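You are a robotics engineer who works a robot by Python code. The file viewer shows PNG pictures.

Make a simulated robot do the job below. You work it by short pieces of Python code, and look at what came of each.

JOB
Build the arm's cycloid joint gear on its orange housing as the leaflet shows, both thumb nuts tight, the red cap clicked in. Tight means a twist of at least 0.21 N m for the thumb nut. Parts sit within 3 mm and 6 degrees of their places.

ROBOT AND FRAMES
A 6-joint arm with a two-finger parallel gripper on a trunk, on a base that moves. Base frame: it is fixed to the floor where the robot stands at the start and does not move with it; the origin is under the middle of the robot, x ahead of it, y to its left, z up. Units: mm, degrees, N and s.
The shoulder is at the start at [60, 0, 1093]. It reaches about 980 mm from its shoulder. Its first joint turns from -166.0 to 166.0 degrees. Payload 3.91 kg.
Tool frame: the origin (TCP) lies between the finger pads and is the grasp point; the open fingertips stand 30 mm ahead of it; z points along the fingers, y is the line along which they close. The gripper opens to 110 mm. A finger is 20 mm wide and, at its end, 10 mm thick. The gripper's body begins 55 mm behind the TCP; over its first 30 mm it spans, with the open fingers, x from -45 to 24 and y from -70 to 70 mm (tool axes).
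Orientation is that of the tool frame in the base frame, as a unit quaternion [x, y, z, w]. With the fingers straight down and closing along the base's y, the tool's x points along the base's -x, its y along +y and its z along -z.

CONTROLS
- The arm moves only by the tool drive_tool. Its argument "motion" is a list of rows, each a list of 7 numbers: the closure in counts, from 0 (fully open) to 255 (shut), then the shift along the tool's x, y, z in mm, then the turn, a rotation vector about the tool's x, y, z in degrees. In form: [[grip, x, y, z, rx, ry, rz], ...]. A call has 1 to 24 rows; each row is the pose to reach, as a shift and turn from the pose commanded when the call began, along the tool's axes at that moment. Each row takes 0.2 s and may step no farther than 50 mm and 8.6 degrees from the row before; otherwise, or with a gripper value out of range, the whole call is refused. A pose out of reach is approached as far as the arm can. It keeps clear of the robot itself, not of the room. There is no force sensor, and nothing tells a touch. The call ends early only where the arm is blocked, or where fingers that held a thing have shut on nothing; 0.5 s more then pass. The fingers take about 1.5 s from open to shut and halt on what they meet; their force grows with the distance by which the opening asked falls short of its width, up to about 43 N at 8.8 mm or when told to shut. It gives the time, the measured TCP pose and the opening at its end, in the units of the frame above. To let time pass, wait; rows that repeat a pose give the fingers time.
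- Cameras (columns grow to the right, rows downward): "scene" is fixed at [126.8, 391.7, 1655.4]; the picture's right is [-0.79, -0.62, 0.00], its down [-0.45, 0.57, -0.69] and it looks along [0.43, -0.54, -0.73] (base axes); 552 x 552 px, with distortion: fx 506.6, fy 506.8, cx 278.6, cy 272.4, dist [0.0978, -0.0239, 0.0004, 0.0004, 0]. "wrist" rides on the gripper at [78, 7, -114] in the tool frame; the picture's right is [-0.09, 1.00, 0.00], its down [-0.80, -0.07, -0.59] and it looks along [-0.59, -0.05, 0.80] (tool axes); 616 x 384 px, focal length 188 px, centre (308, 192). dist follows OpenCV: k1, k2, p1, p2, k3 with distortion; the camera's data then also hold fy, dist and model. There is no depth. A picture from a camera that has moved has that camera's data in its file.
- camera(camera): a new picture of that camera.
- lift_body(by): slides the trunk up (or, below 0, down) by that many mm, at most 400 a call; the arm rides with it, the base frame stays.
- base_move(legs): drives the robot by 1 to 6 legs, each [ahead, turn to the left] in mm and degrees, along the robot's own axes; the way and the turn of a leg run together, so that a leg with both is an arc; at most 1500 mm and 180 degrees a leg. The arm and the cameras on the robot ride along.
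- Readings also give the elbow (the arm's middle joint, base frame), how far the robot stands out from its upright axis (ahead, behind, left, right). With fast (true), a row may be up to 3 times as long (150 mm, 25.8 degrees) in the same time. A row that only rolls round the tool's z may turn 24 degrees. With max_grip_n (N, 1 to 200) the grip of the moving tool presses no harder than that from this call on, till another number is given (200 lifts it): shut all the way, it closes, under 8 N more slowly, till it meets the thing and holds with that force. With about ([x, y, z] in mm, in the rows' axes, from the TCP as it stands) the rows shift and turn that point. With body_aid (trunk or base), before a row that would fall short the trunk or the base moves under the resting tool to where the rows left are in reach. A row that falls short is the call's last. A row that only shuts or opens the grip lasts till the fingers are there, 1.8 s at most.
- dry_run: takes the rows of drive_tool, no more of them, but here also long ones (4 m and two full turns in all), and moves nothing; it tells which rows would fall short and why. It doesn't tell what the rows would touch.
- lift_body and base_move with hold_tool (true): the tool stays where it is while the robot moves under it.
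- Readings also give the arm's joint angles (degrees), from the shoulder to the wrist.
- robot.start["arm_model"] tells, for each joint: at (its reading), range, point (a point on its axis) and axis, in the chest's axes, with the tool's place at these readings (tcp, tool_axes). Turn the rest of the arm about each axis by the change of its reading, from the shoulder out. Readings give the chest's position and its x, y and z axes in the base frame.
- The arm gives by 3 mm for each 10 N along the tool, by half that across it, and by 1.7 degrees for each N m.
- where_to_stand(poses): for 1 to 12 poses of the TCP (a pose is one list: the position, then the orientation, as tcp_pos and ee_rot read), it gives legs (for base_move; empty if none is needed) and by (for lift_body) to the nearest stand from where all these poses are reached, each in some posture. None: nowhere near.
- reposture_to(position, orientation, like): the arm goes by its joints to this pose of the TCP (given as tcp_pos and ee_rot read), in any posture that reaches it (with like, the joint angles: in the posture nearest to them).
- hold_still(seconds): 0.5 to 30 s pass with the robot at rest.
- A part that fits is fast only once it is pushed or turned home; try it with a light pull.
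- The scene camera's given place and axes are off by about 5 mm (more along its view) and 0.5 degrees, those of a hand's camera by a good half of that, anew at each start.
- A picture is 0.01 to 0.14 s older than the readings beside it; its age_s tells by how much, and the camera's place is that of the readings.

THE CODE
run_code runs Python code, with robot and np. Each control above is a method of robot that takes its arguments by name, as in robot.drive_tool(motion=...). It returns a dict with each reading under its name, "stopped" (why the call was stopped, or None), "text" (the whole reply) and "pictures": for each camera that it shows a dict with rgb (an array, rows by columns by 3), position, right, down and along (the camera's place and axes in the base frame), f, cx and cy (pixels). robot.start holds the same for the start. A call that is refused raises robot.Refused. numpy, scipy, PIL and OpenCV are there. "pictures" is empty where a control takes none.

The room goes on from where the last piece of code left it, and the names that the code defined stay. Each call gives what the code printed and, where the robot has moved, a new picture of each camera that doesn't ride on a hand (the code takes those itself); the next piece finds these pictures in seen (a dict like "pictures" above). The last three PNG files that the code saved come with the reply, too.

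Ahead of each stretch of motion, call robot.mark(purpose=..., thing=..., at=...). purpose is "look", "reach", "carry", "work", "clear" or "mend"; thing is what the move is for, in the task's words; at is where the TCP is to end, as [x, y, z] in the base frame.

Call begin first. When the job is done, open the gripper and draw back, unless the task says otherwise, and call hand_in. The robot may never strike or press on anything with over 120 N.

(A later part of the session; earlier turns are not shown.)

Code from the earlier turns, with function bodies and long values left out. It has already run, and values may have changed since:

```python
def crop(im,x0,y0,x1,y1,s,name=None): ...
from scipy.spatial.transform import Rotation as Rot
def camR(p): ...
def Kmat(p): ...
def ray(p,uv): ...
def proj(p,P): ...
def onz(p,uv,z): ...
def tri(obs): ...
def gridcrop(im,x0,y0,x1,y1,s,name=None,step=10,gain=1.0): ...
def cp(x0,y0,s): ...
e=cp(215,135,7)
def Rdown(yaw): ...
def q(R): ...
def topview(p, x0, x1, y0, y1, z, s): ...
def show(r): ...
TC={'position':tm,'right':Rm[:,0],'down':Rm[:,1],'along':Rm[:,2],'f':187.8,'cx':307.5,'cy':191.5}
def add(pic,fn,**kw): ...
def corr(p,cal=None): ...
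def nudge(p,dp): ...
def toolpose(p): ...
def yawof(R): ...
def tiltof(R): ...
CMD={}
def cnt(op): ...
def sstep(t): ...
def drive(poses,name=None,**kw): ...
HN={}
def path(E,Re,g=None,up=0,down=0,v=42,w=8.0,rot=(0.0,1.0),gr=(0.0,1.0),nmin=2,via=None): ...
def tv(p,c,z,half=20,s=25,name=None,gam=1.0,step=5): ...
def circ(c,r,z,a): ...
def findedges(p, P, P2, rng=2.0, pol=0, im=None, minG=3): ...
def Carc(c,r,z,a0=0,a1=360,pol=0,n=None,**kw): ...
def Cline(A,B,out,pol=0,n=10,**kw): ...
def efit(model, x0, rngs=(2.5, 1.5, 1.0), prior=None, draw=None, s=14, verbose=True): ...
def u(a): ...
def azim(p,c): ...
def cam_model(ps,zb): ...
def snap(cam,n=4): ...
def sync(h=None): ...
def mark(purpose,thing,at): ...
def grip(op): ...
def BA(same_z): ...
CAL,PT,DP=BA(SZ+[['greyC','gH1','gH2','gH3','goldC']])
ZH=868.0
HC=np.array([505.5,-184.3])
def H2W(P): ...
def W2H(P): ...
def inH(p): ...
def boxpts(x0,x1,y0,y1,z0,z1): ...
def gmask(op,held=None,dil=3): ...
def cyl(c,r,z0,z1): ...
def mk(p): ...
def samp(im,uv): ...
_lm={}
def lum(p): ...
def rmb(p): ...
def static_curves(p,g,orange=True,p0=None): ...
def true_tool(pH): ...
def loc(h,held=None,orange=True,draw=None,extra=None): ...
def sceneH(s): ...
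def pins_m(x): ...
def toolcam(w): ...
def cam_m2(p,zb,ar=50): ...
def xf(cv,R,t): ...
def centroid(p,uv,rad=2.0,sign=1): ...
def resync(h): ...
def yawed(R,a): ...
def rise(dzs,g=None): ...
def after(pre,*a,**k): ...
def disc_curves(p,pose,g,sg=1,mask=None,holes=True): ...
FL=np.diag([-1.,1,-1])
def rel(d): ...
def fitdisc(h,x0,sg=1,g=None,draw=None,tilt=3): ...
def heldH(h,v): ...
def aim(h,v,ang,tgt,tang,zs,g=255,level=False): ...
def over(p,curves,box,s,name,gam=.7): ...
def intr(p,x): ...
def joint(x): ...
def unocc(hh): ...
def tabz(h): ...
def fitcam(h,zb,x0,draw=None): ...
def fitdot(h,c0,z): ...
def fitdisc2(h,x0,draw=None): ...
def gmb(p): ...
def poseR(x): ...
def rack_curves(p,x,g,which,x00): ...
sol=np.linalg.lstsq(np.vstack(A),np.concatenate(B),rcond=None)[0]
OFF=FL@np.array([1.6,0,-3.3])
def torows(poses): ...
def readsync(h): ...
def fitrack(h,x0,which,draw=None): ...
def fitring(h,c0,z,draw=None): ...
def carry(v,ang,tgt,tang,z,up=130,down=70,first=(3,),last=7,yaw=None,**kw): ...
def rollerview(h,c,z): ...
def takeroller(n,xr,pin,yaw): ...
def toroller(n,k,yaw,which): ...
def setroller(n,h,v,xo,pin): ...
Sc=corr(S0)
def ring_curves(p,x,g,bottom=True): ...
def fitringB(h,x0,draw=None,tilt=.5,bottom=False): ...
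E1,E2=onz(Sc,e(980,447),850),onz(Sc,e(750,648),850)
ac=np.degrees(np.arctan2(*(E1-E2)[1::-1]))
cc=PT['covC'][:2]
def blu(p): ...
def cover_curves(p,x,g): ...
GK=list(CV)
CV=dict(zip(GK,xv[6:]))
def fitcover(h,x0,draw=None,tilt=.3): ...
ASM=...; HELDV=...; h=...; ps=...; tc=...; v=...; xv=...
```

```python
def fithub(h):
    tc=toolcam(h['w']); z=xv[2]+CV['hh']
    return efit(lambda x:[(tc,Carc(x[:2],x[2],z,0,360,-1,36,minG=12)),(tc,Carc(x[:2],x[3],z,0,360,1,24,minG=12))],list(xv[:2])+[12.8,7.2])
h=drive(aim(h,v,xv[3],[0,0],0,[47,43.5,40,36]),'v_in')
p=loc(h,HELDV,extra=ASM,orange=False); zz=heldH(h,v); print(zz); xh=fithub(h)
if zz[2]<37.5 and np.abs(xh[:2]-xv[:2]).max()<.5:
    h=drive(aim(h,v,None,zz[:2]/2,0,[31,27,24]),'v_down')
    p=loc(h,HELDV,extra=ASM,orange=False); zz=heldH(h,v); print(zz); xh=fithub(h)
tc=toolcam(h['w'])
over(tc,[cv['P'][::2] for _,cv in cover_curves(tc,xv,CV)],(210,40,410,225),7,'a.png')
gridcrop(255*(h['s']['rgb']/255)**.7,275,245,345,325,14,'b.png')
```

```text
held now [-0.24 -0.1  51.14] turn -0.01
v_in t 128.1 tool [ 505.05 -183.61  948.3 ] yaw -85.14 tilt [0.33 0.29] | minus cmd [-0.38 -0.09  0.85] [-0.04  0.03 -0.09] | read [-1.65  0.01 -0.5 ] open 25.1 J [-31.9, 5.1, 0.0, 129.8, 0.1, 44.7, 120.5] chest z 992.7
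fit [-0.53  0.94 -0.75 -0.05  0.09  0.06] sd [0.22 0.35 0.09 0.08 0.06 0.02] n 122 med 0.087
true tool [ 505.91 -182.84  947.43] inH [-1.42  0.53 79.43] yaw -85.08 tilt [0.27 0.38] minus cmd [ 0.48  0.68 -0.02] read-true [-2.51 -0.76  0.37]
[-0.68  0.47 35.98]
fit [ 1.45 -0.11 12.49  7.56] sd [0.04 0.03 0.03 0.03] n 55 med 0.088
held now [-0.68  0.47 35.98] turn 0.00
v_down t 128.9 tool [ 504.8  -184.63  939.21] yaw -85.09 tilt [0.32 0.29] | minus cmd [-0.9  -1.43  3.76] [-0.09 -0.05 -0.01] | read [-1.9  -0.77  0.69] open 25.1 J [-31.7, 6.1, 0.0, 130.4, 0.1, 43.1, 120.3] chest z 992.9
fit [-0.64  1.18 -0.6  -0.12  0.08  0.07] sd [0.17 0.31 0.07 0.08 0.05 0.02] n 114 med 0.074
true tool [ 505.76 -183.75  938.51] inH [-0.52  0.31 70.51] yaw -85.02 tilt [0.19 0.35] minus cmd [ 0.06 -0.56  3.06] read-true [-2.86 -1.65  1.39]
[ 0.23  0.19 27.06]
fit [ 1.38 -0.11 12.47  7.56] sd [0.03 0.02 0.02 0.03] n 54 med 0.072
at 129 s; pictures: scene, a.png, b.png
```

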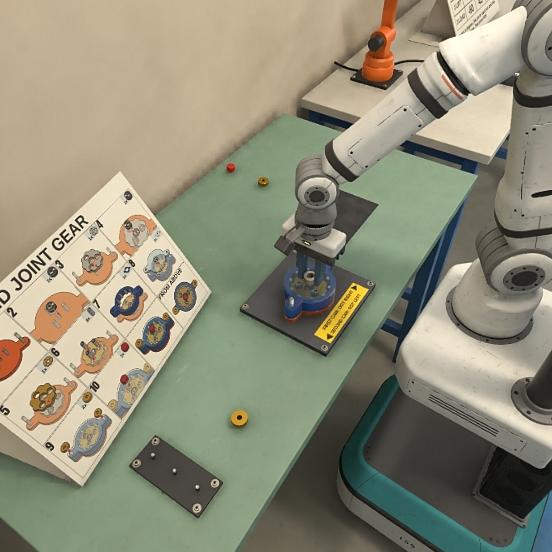

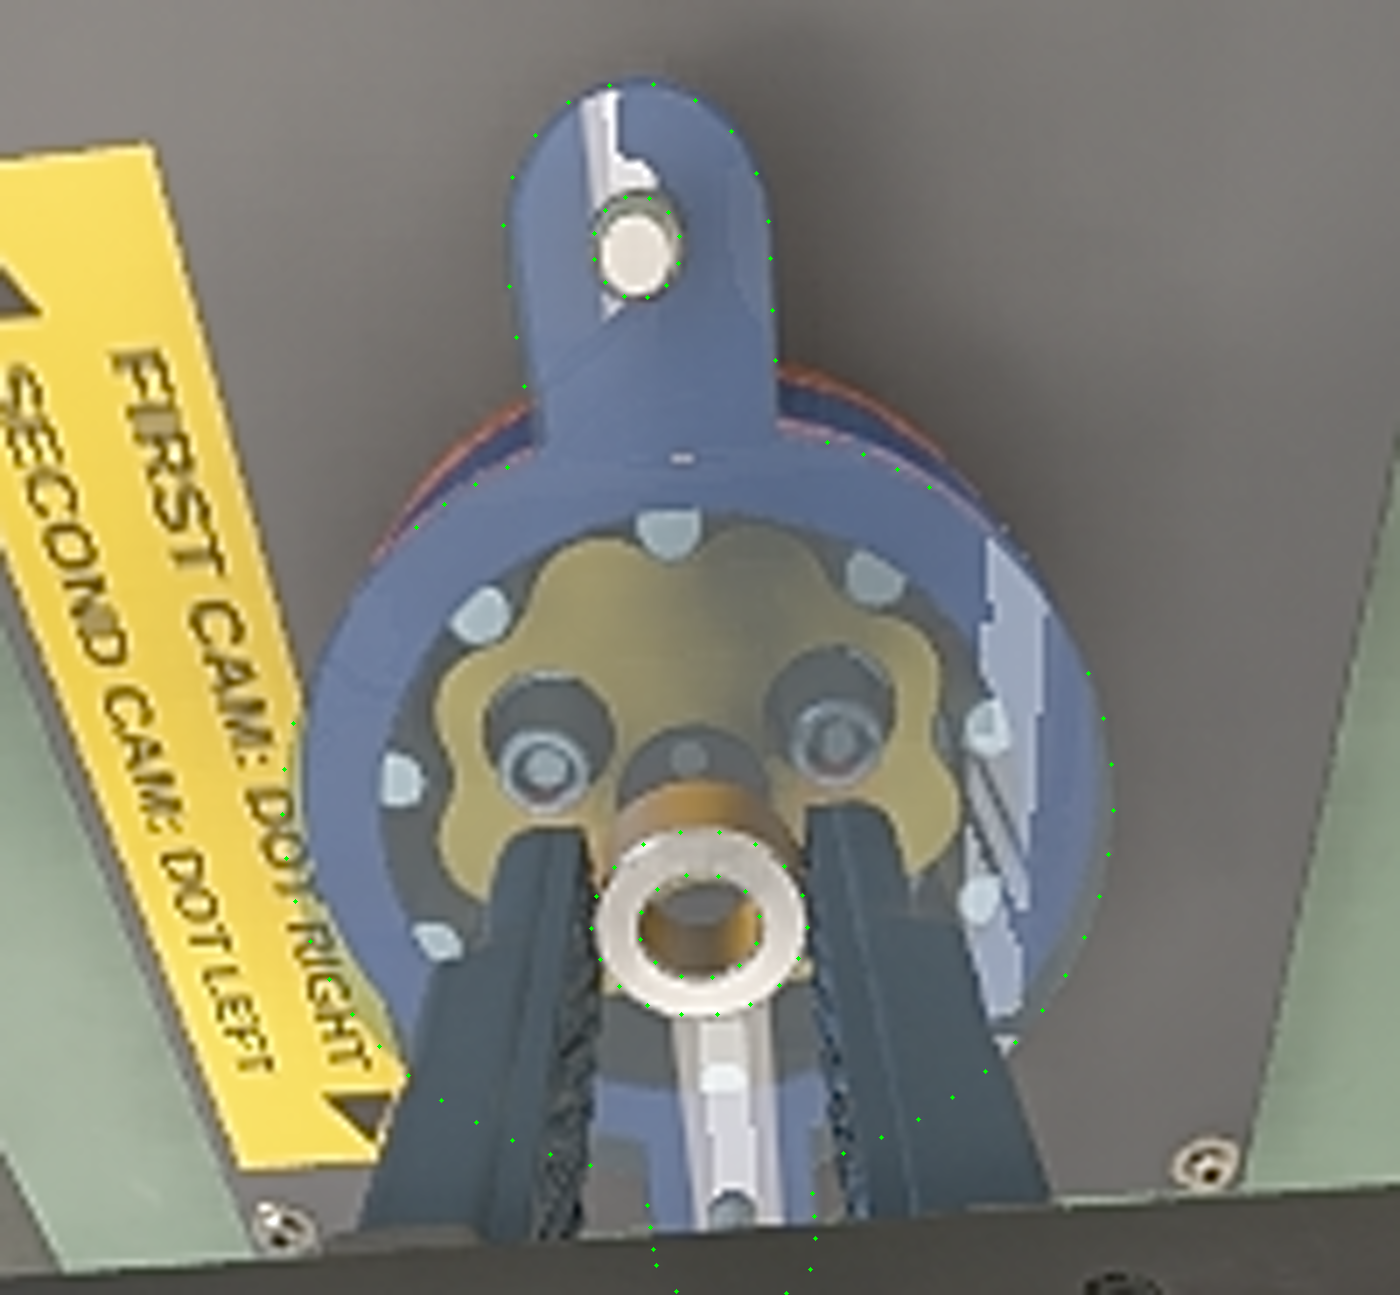

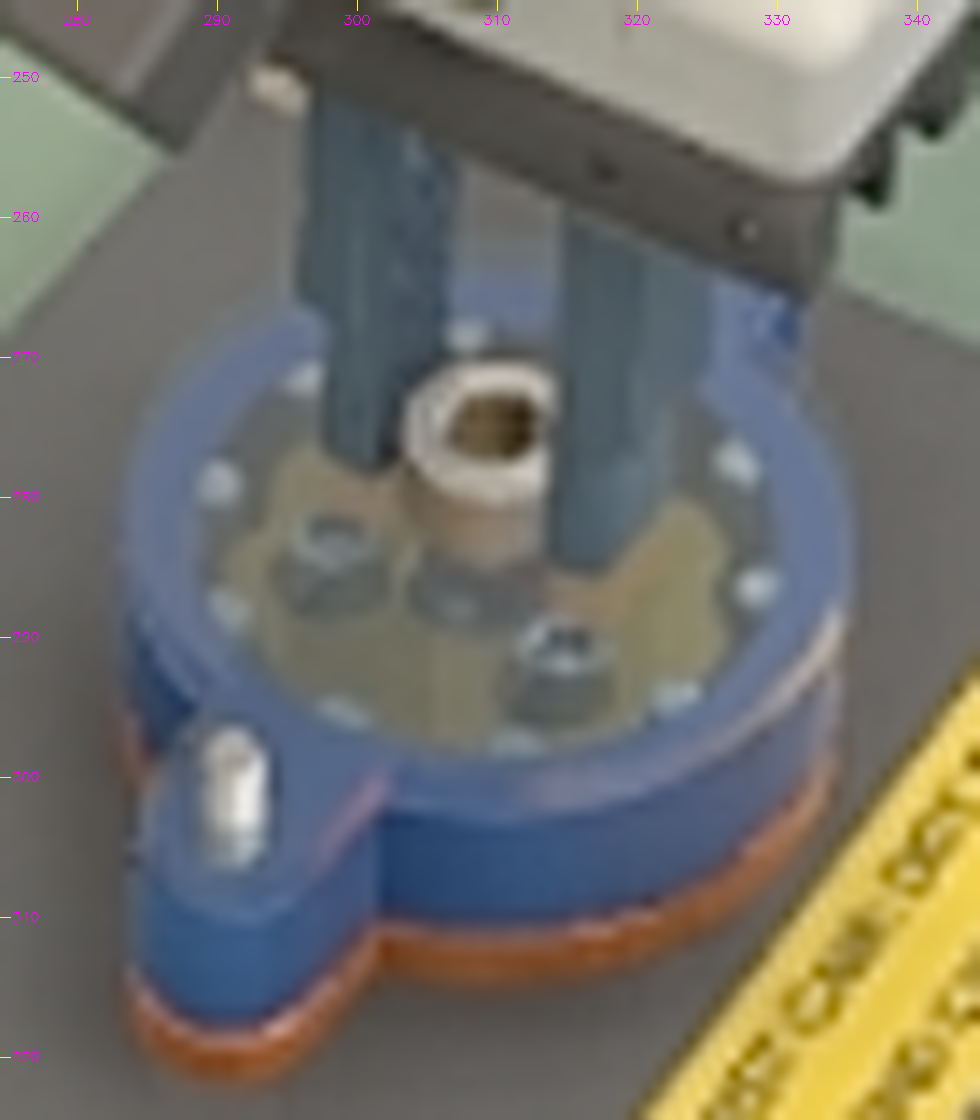

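```python
mark('clear','clear cover',CMD['p']+[0,0,20]); drive(rise([2.5],cnt(36)))
nA=PT['nutA'][:2]+[.6,.7]
mark('reach','first thumb nut',np.r_[nA,883])
ps=after(rise([8,20]),np.r_[nA-1.6*u(75),908],Rdown(75),cnt(42),up=40,down=60,rot=(0.0,1.0)); print([tuple(np.round(W2H(p[0])).astype(int).tolist()) for p in ps])
h=drive(ps,'n1_hover')
gridcrop(255*(h['w']['rgb']/255)**.7,270,120,350,190,14,'a.png')
gridcrop(255*(HN['r3_at']['w']['rgb']/255)**.7,115,115,185,170,14,'b.png')
```

```text
None t 129.8 tool [ 505.01 -184.53  938.71] yaw -85.07 tilt [0.32 0.29] | minus cmd [-0.69 -1.33  0.76] [-0.09 -0.04  0.01] | read [-2.01 -0.77  0.79] open 36.1 J [-31.7, 6.1, 0.0, 130.5, 0.1, 43.0, 120.3] chest z 992.7
[(-1, 0, 78), (-1, 0, 90), (-1, 0, 93), (-2, 0, 98), (-6, 0, 103), (-13, -1, 107), (-23, -3, 109), (-38, -5, 111), (-57, -8, 112), (-78, -11, 112), (-103, -14, 110), (-129, -18, 108), (-155, -22, 105), (-182, -25, 101), (-207, -29, 96), (-230, -32, 91), (-250, -35, 85), (-267, -37, 78), (-279, -39, 71), (-288, -40, 64), (-293, -41, 57), (-295, -41, 48), (-295, -41, 43), (-295, -41, 40)]
n1_hover t 135.0 tool [437.41 106.61 908.92] yaw 75.30 tilt [-0.02 -0.22] | minus cmd [-1.1   0.74  0.92] [-0.22  0.02  0.3 ] | read [-0.71  0.89 -1.02] open 42.3 J [-61.9, 31.4, 0.0, 97.2, 0.0, 51.7, -9.9] chest z 992.7
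at 135 s; pictures: scene, a.png, b.png
```

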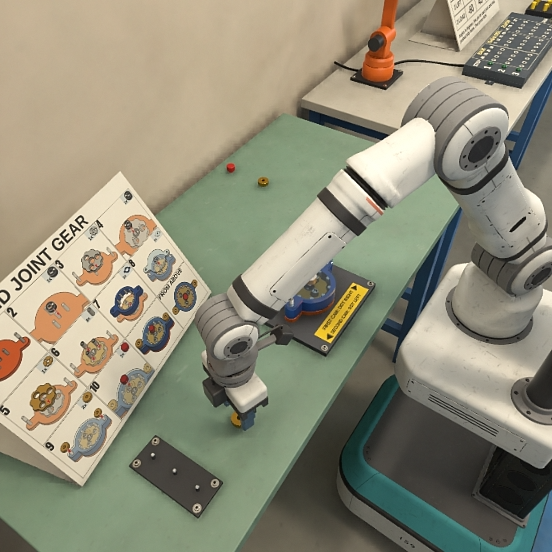

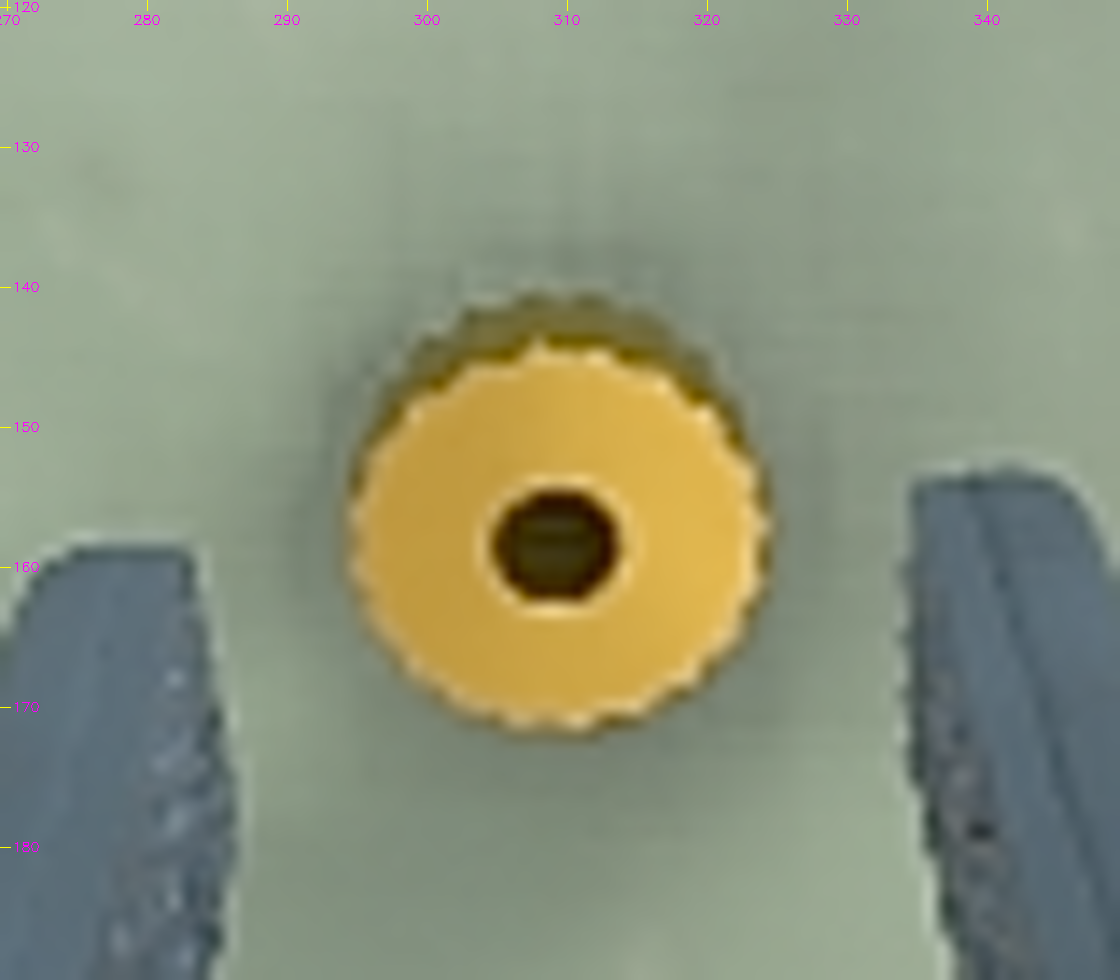

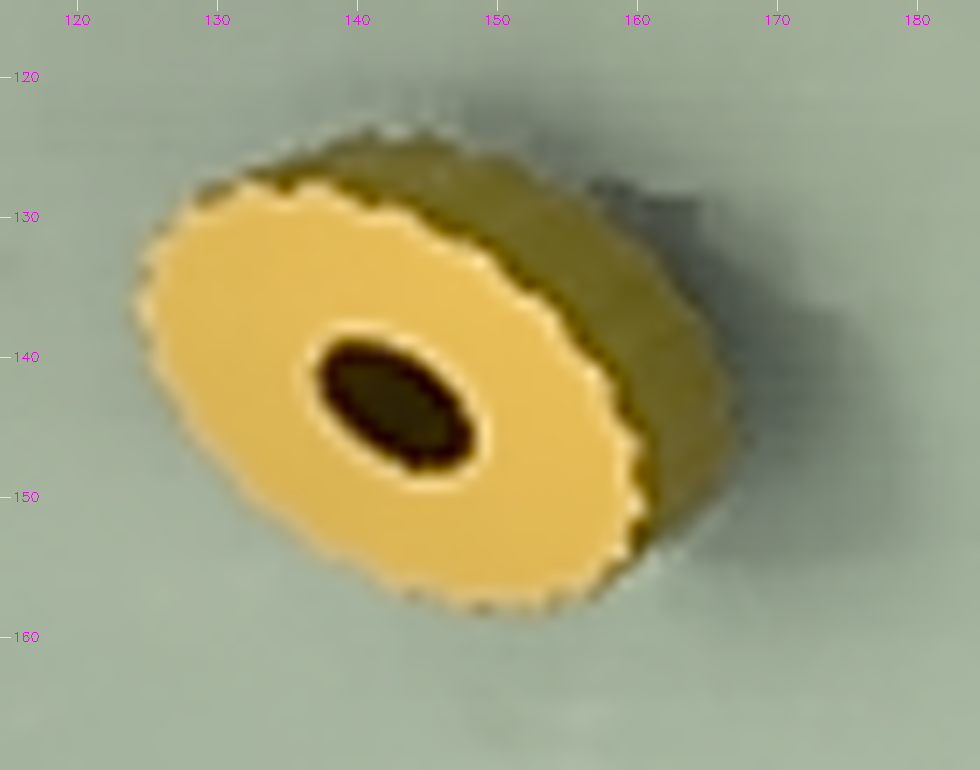

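```python
def worldcam(h):
    R=Rot.from_matrix([h['R'],Rot.from_quat(h['r']['ee_rot']).as_matrix()]).mean().as_matrix()
    p=(2*np.array(h['r']['tcp_pos'])+h['p'])/3-np.r_[sol[:2],.7]-R@FL@np.r_[sol[2:],0]
    tc=corr(TC); o=dict(tc); o['position']=p+R@tc['position']; o['right'],o['down'],o['along']=(R@camR(tc)).T; o['rgb']=h['w']['rgb']; o['occ']=gmask(h['r']['opening'],dil=2); return o
ws=[worldcam(HN[k]) for k in ['r2_hover','r2_at','r3_hover','r3_at','n1_hover']]
ob=[]
for p in ws:
    x=efit(lambda x:[(p,Carc(x[:2],x[2],861,0,360,1,24,minG=20))],list(nA)+[4.3],rngs=(4,2,1),verbose=False); ob.append((p,proj(p,np.r_[x[:2],861])))
NT,er_=tri(ob); print(NT,er_)
for p in ws:
    az=azim(p,NT)
    efit(lambda x:[(p,Carc(x[:2],x[2],NT[2],0,360,1,24,minG=20)),(p,Carc(x[:2],x[3],NT[2],0,360,-1,72,im=rmb(p),minG=10)),(p,Carc(x[:2],x[3],NT[2]-x[4],az+130,az+230,-1,30,im=rmb(p),minG=8))],list(NT[:2])+[4.3,13.8,10])
p=ws[-1]; a=np.arange(0,360,1.); c_=onz(p,ob[-1][1],NT[2])
pr=np.mean([samp(lum(p),proj(p,circ(c_,r_,NT[2],a))) for r_ in (13.3,13.7,14.1)],0); f_=np.abs(np.fft.rfft(pr)); print(np.argsort(-f_[8:])[:4]+8)
```

```text
[438.48 106.74 861.09] [array([-0.86, -1.03]), array([ 0.21, -0.89]), array([0.35, 0.08]), array([0.55, 0.33]), array([-0.22,  0.49])]
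fit [438.74 107.42   4.33  13.67   9.79] sd [0.04 0.04 0.04 0.03 0.18] n 126 med 0.168
fit [439.06 106.7    4.33  13.66   9.68] sd [0.04 0.04 0.04 0.03 0.17] n 126 med 0.174
fit [438.32 106.64   4.28  13.67   9.52] sd [0.02 0.03 0.03 0.02 0.06] n 126 med 0.083
fit [438.07 106.63   4.31  13.65   9.66] sd [0.02 0.03 0.03 0.02 0.06] n 126 med 0.095
fit [438.05 106.32   4.22  13.72   8.97] sd [0.02 0.02 0.03 0.02 0.1 ] n 119 med 0.077
[20 21 17 19]
at 135 s; pictures: none, as the robot has not moved
```

```python
NZ=861.1; NH=14.2
def fitnut(p,c0,z,free=False,rngs=(4,2,1,1),draw=None):
    m=mk(p)
    def mod(x):
        zz=x[2]
        return [(p,Carc(x[:2],x[3],zz,0,360,1,24,minG=20,mask=m)),(p,Carc(x[:2],13.68,zz,0,360,-1,80,im=rmb(p),minG=10,mask=m))]
    return efit(mod,[c0[0],c0[1],z,4.3],rngs=rngs,prior=[9,9,5 if free else .002,1],draw=draw)
def handcam(h,dil=1): tc=toolcam(h['w']); tc['occ']=gmask(h['r']['opening'],dil=dil); return tc
def toolz(h): return (2*h['r']['tcp_pos'][2]+h['p'][2])/3-.7
def knurl(p,c,z,arcs=((-48,48),(132,228))):
    o=[]
    for a0,a1 in arcs:
        a=np.arange(a0,a1,1.); pr=np.mean([samp(lum(p),proj(p,circ(c,r_,z,a))) for r_ in (13.4,13.7,14.0)],0)
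        pr=(pr-np.polyval(np.polyfit(a,pr,3),a))*np.hanning(len(a)); f_=(pr*np.exp(1j*np.radians(20*a))).sum()/len(a)*4
        o.append((round(float(np.degrees(np.angle(f_))/20%18),1),round(float(abs(f_)),1)))
    return o
def takenut(n,h,stud,yaw):
    xn=fitnut(handcam(h),[1.6,0],NZ-toolz(h))
    h=drive(path(rel([xn[0]-1.5,xn[1]+.1,xn[2]+23.8]),CMD['R'],cnt(37),v=14),n+'_at')
    xn=fitnut(handcam(h),[1.6,0],NZ-toolz(h),draw='c.png'); z1=xn[2]
    assert abs(xn[0]-1.5)<1.5 and abs(xn[1])<2
    h=drive(grip(0),n+'_grip',max_grip_n=25)
    xn=fitnut(handcam(h),xn,(z1+NZ-toolz(h))/2); print(knurl(handcam(h),xn,xn[2]))
    assert 25<h['r']['opening']<30
    v=np.r_[xn[:2],xn[2]-NH]; readsync(h)
    ps=carry(v,None,stud,None,50,up=130,down=50,first=(3,),yaw=yaw)
    mark('carry','thumb nut',H2W(np.r_[stud,42-v[2]]))
    h=drive(ps,n+'_over')
    loc(h,HELDN,extra=ASM,orange=False,draw='b.png'); print(heldH(h,v))
    x2=fitnut(handcam(h),xn,xn[2],rngs=(2,1,1)); print(knurl(handcam(h),xn,xn[2]))
    gridcrop(255*(h['w']['rgb']/255)**.7,250,110,370,215,11,'a.png')
    return h,v,xn
HELDN=[cyl([-2,0],15,22,39)]
h,v,xn=takenut('n1',h,[-68,0],205)
```

```text
fit [  1.1   -0.14 -46.44   4.23] sd [0.02 0.02 0.   0.03] n 108 med 0.090
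n1_at t 136.3 tool [438.04 105.86 885.93] yaw 74.78 tilt [-0.13 -0.32] | minus cmd [-0.41  0.39  0.57] [-0.32  0.13 -0.22] | read [-1.24  0.44 -0.23] open 38.8 J [-61.8, 33.2, 0.0, 98.2, 0.0, 48.9, -9.4] chest z 992.7
fit [  1.78   0.55 -23.98   4.29] sd [0.02 0.02 0.   0.03] n 108 med 0.093
n1_grip t 137.2 tool [437.93 105.94 885.61] yaw 74.79 tilt [-0.13 -0.33] | minus cmd [-0.52  0.47  0.25] [-0.34  0.13 -0.21] | read [-1.23  0.46 -0.11] open 27.0 J [-61.8, 33.2, 0.0, 98.2, 0.0, 48.9, -9.4] chest z 992.7
fit [  1.75  -0.12 -23.86   4.29] sd [0.02 0.02 0.   0.02] n 83 med 0.069
[(2.1, 14.6), (0.9, 22.5)]
[(-294, -42, 20), (-293, -42, 42), (-286, -41, 76), (-275, -39, 93), (-263, -36, 104), (-249, -33, 112), (-235, -31, 119), (-219, -28, 123), (-204, -25, 127), (-188, -22, 130), (-173, -19, 131), (-157, -16, 132), (-141, -13, 132), (-126, -10, 131), (-112, -7, 130), (-98, -4, 127), (-86, -2, 123), (-75, 0, 116), (-70, 1, 106), (-68, 2, 95), (-68, 2, 88)]
n1_over t 141.7 tool [ 501.09 -116.45  957.56] yaw -155.20 tilt [ 0.05 -0.06] | minus cmd [-0.11 -0.52  1.5 ] [-0.06 -0.05 -0.2 ] | read [-2.69  1.35  0.14] open 27.0 J [-40.4, 9.3, 0.0, 122.5, -0.1, 48.2, -160.8] chest z 992.7
fit [-0.85 -0.95 -0.47  0.18  0.02  0.09] sd [0.27 0.28 0.24 0.07 0.07 0.02] n 76 med 0.065
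true tool [ 500.46 -115.73  956.85] inH [-68.75   0.96  88.85] yaw -155.11 tilt [ 0.22 -0.02] minus cmd [-0.75  0.21  0.79] read-true [-2.06  0.63  0.85]
[-68.25  -0.58  50.79]
fit [  1.75  -0.02 -23.86   4.25] sd [0.04 0.05 0.   0.04] n 61 med 0.118
[(1.7, 20.4), (1.9, 40.1)]
at 142 s; pictures: scene, c.png, b.png, a.png
```

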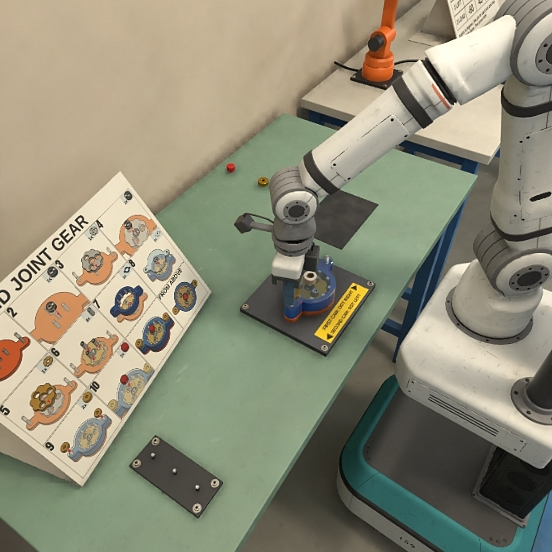

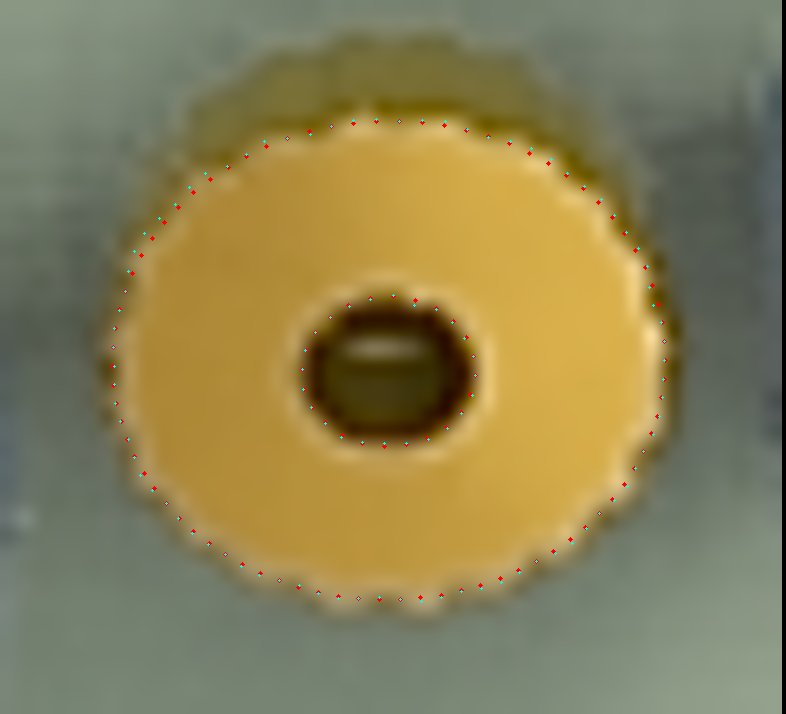

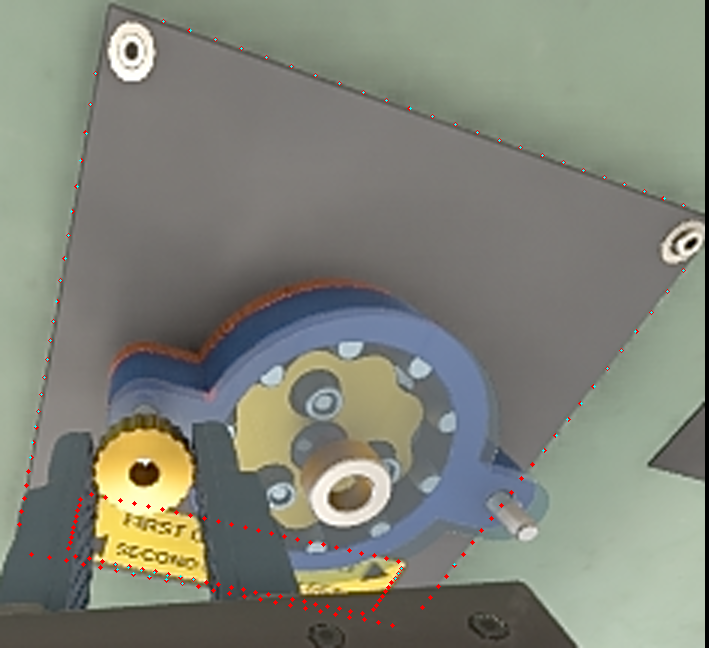

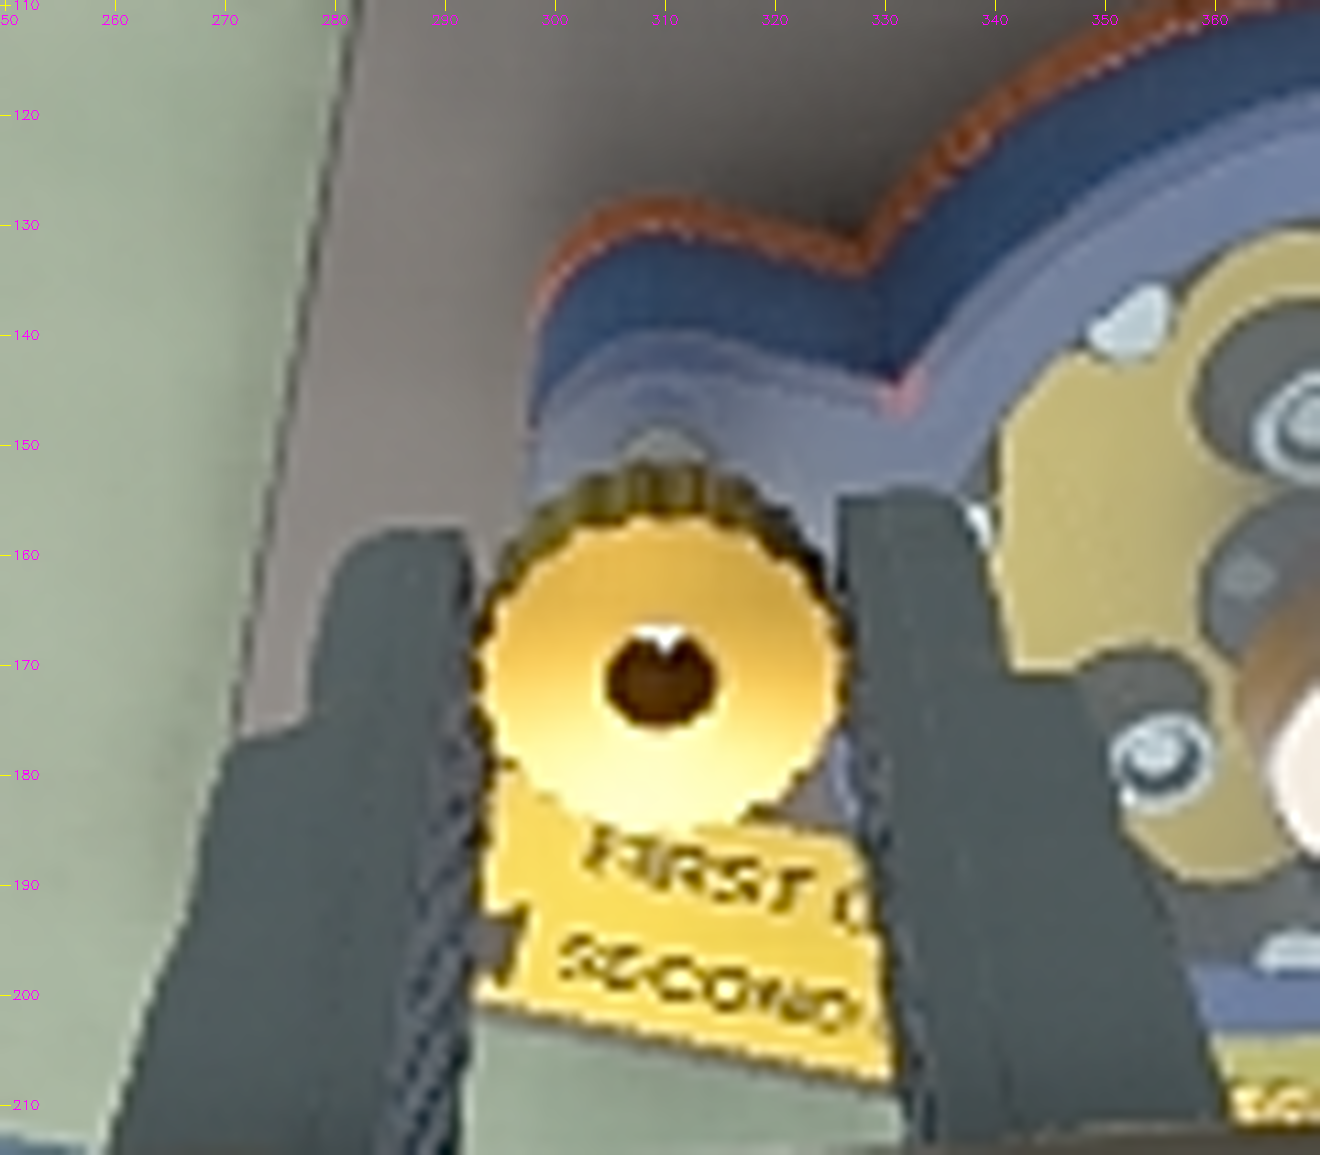

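```python
p=h['cH']
efit(lambda x:[(p,Carc(x[:2],x[2],45.0,0,360,-1,24,minG=12))],[68,0,3.1])
efit(lambda x:[(p,Carc(x[:2],x[2],48.6,0,360,-1,36,minG=12)),(p,Carc(x[:2],x[3],48.6,0,360,1,24,minG=12))],[0,0,12.6,7.4])
def nutstate(h,v,xn,name=None):
    loc(h,HELDN,extra=ASM,orange=False); zz=heldH(h,v)
    x2=fitnut(handcam(h),xn,xn[2],rngs=(2,1,1)); print('nut bottom',zz,'knurl',knurl(handcam(h),x2,xn[2]),'yaw-cmd %.2f'%((yawof(h['tR'])-yawof(h['cR'])+180)%360-180))
    gridcrop(255*(h['w']['rgb']/255)**.8,265,125,355,205,12,name); return zz
h=drive(aim(h,v,None,[-68,-.1],None,[47,44,41.5,39.5]),'n1_on')
nutstate(h,v,xn,'a.png')
```

```text
fit [70.25 -1.41  2.92] sd [0.04 0.04 0.03] n 24 med 0.067
fit [ 0.8  -0.37 12.54  7.2 ] sd [0.08 0.07 0.06 0.09] n 60 med 0.166
held now [-68.25  -0.58  50.79] turn 0.00
n1_on t 142.8 tool [ 501.04 -115.42  947.27] yaw -155.06 tilt [ 0.14 -0.11] | minus cmd [0.08 0.51 1.7 ] [-0.09  0.08  0.05] | read [-3.24 -0.08  0.33] open 27.0 J [-40.3, 10.3, 0.0, 123.2, -0.2, 46.5, -160.8] chest z 992.8
fit [ 0.66 -0.73 -0.56  0.12 -0.01  0.03] sd [0.27 0.29 0.25 0.07 0.07 0.02] n 67 med 0.063
true tool [ 500.63 -116.18  946.55] inH [-68.28   1.08  78.55] yaw -155.03 tilt [ 0.26 -0.11] minus cmd [-0.33 -0.25  0.99] read-true [-2.83  0.68  1.05]
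fit [  1.91  -0.06 -23.86   4.23] sd [0.04 0.04 0.   0.04] n 70 med 0.125
nut bottom [-67.72  -0.43  40.49] knurl [(3.3, 49.8), (3.9, 43.1)] yaw-cmd 0.08
at 143 s; pictures: scene, a.png
```

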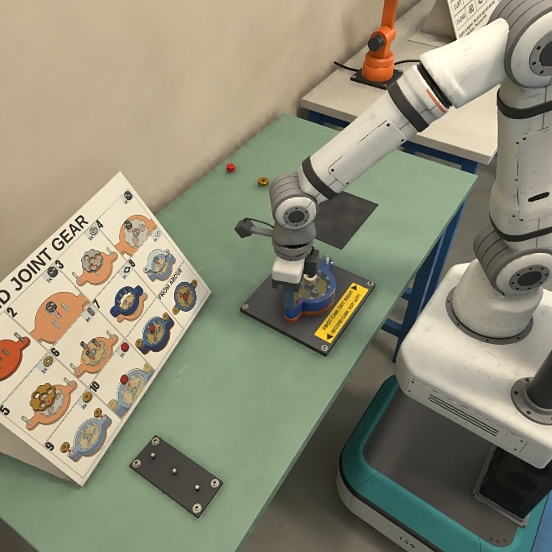

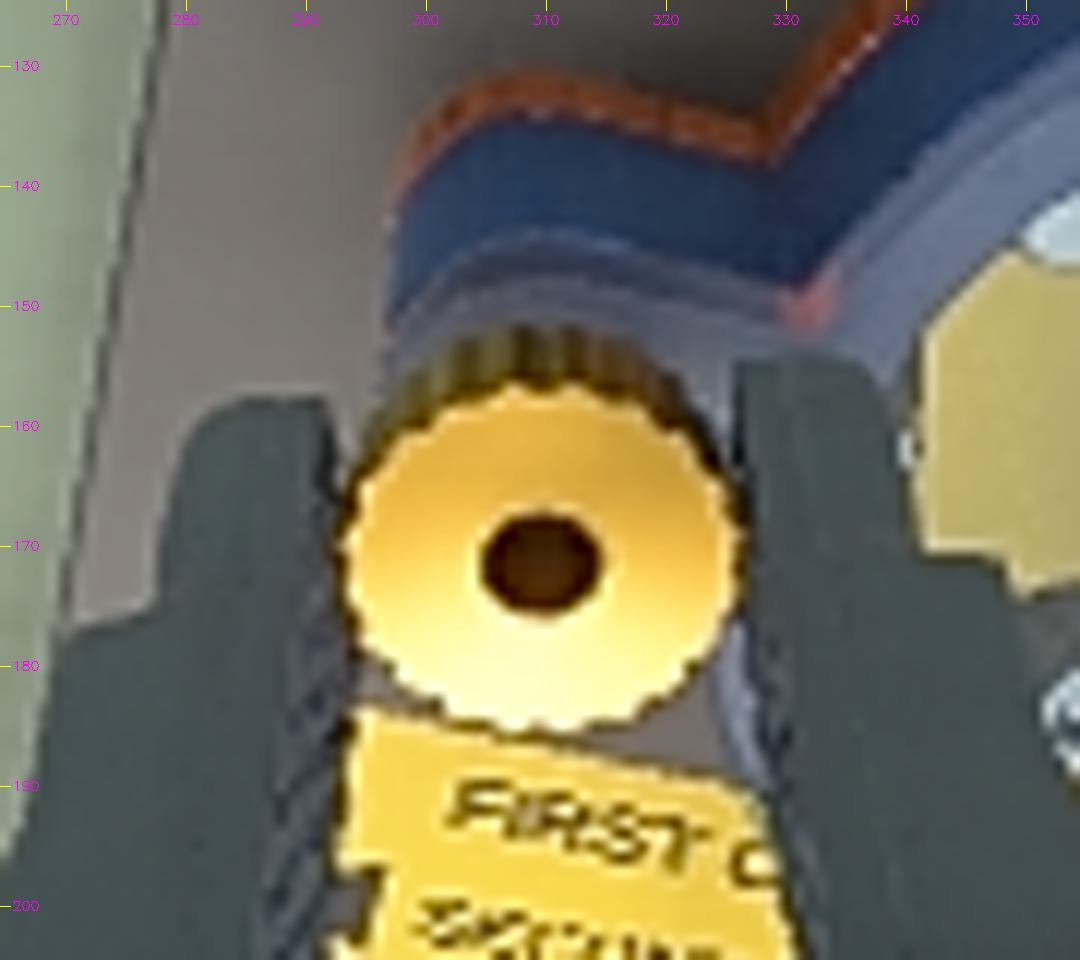

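```python
def torows(poses):
    p0,R0=CMD['p']+CMD['R']@OFF,CMD['R']; rows=[]; last=0
    for p,R,g in poses:
        rv=Rot.from_matrix(R0.T@R).as_rotvec(degrees=True); sh=R0.T@(np.array(p)+R@OFF-p0)
        if np.abs(rv[:2]).max()<1e-6: rv[:2]=0; rv[2]+=360*round((last-rv[2])/360)
        last=rv[2]; rows.append([float(g)]+[float(round(x_,3)) for x_ in sh]+[float(round(x_,4)) for x_ in rv])
    return rows
def roll(angs,dzs,g=255):
    p0=CMD['p']+CMD['R']@OFF; o=[]; dzs=np.broadcast_to(dzs,(len(angs),)); gs=np.broadcast_to(g,(len(angs),))
    for a,dz,g_ in zip(angs,dzs,gs):
        R=CMD['R']@Rot.from_euler('z',a,degrees=True).as_matrix(); o.append((p0-CMD['R'][:,2]*dz-R@OFF,R,float(g_)))
    return o
mark('work','first thumb nut',H2W([-68,0,74]))
h=drive(roll([5,20,40,60,80,100,120,140,160],-2.5),'n1_t1')
nutstate(h,v,xn,'a.png')
```

```text
n1_t1 t 145.0 tool [ 498.13 -115.93  947.51] yaw 45.16 tilt [-0.17 -0.25] | minus cmd [-0.25  1.8   4.46] [-0.23  0.39  0.27] | read [-0.73 -1.17  0.79] open 27.0 J [-40.2, 10.5, 0.0, 123.1, 0.1, 46.7, -1.3] chest z 992.7
fit [ 1.92  0.35 -1.3  -0.03  0.11  0.07] sd [0.2  0.12 0.08 0.03 0.05 0.01] n 93 med 0.053
true tool [ 498.5  -117.52  946.26] inH [-67.13  -1.16  78.26] yaw 45.24 tilt [-0.21 -0.14] minus cmd [0.11 0.21 3.2 ] read-true [-1.1   0.42  2.04]
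fit [  1.7   -0.07 -23.86   4.25] sd [0.03 0.04 0.   0.04] n 79 med 0.111
nut bottom [-68.09   0.11  40.19] knurl [(5.0, 7.6), (3.6, 15.1)] yaw-cmd 0.35
at 145 s; pictures: scene, a.png
```

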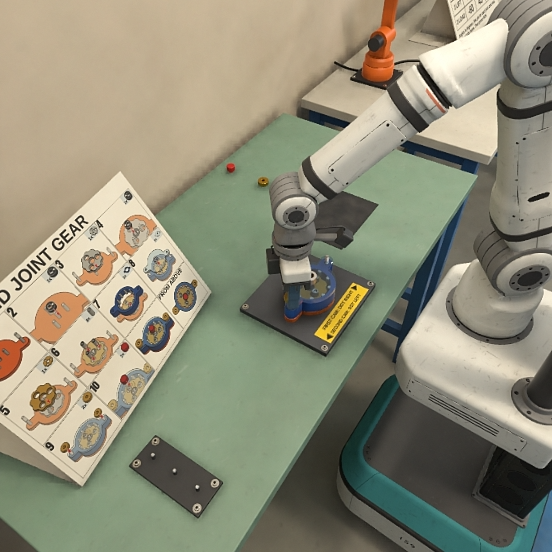

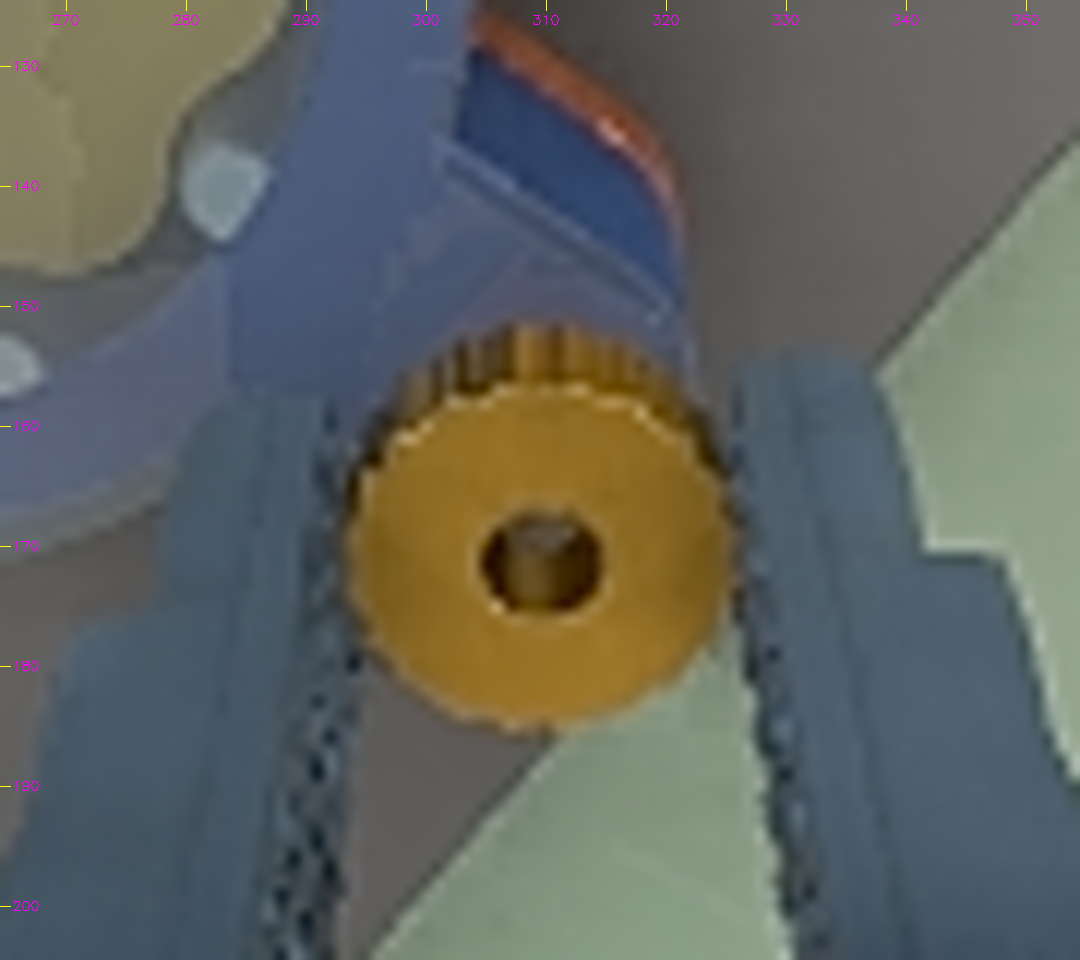

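```python
h=drive(roll([12,34,56,78,100,122,144,166],0),'n1_t2')
nutstate(h,v,xn,'a.png')
gridcrop(255*(h['s']['rgb']/255)**.7,265,265,325,330,16,'b.png')
```

```text
n1_t2 t 147.4 tool [ 499.95 -114.19  946.13] yaw -120.78 tilt [ 0.03 -0.05] | minus cmd [-0.39  1.04  3.07] [-0.03  0.2   0.33] | read [-1.15 -2.01  0.37] open 26.7 J [-40.3, 10.5, 0.0, 123.3, 0.0, 46.3, 164.7] chest z 992.7
fit [ 0.7   0.04 -1.29  0.06 -0.1   0.06] sd [0.14 0.24 0.15 0.06 0.04 0.01] n 78 med 0.042
true tool [ 500.25 -115.11  944.89] inH [-69.39   0.8   76.89] yaw -120.73 tilt [ 0.1  -0.14] minus cmd [-0.1   0.13  1.83] read-true [-1.45 -1.09  1.61]
fit [  2.06  -0.16 -23.86   4.32] sd [0.03 0.03 0.   0.04] n 74 med 0.104
nut bottom [-67.94  -0.27  38.84] knurl [(4.6, 33.0), (5.1, 19.3)] yaw-cmd 0.39
at 147 s; pictures: scene, a.png, b.png
```

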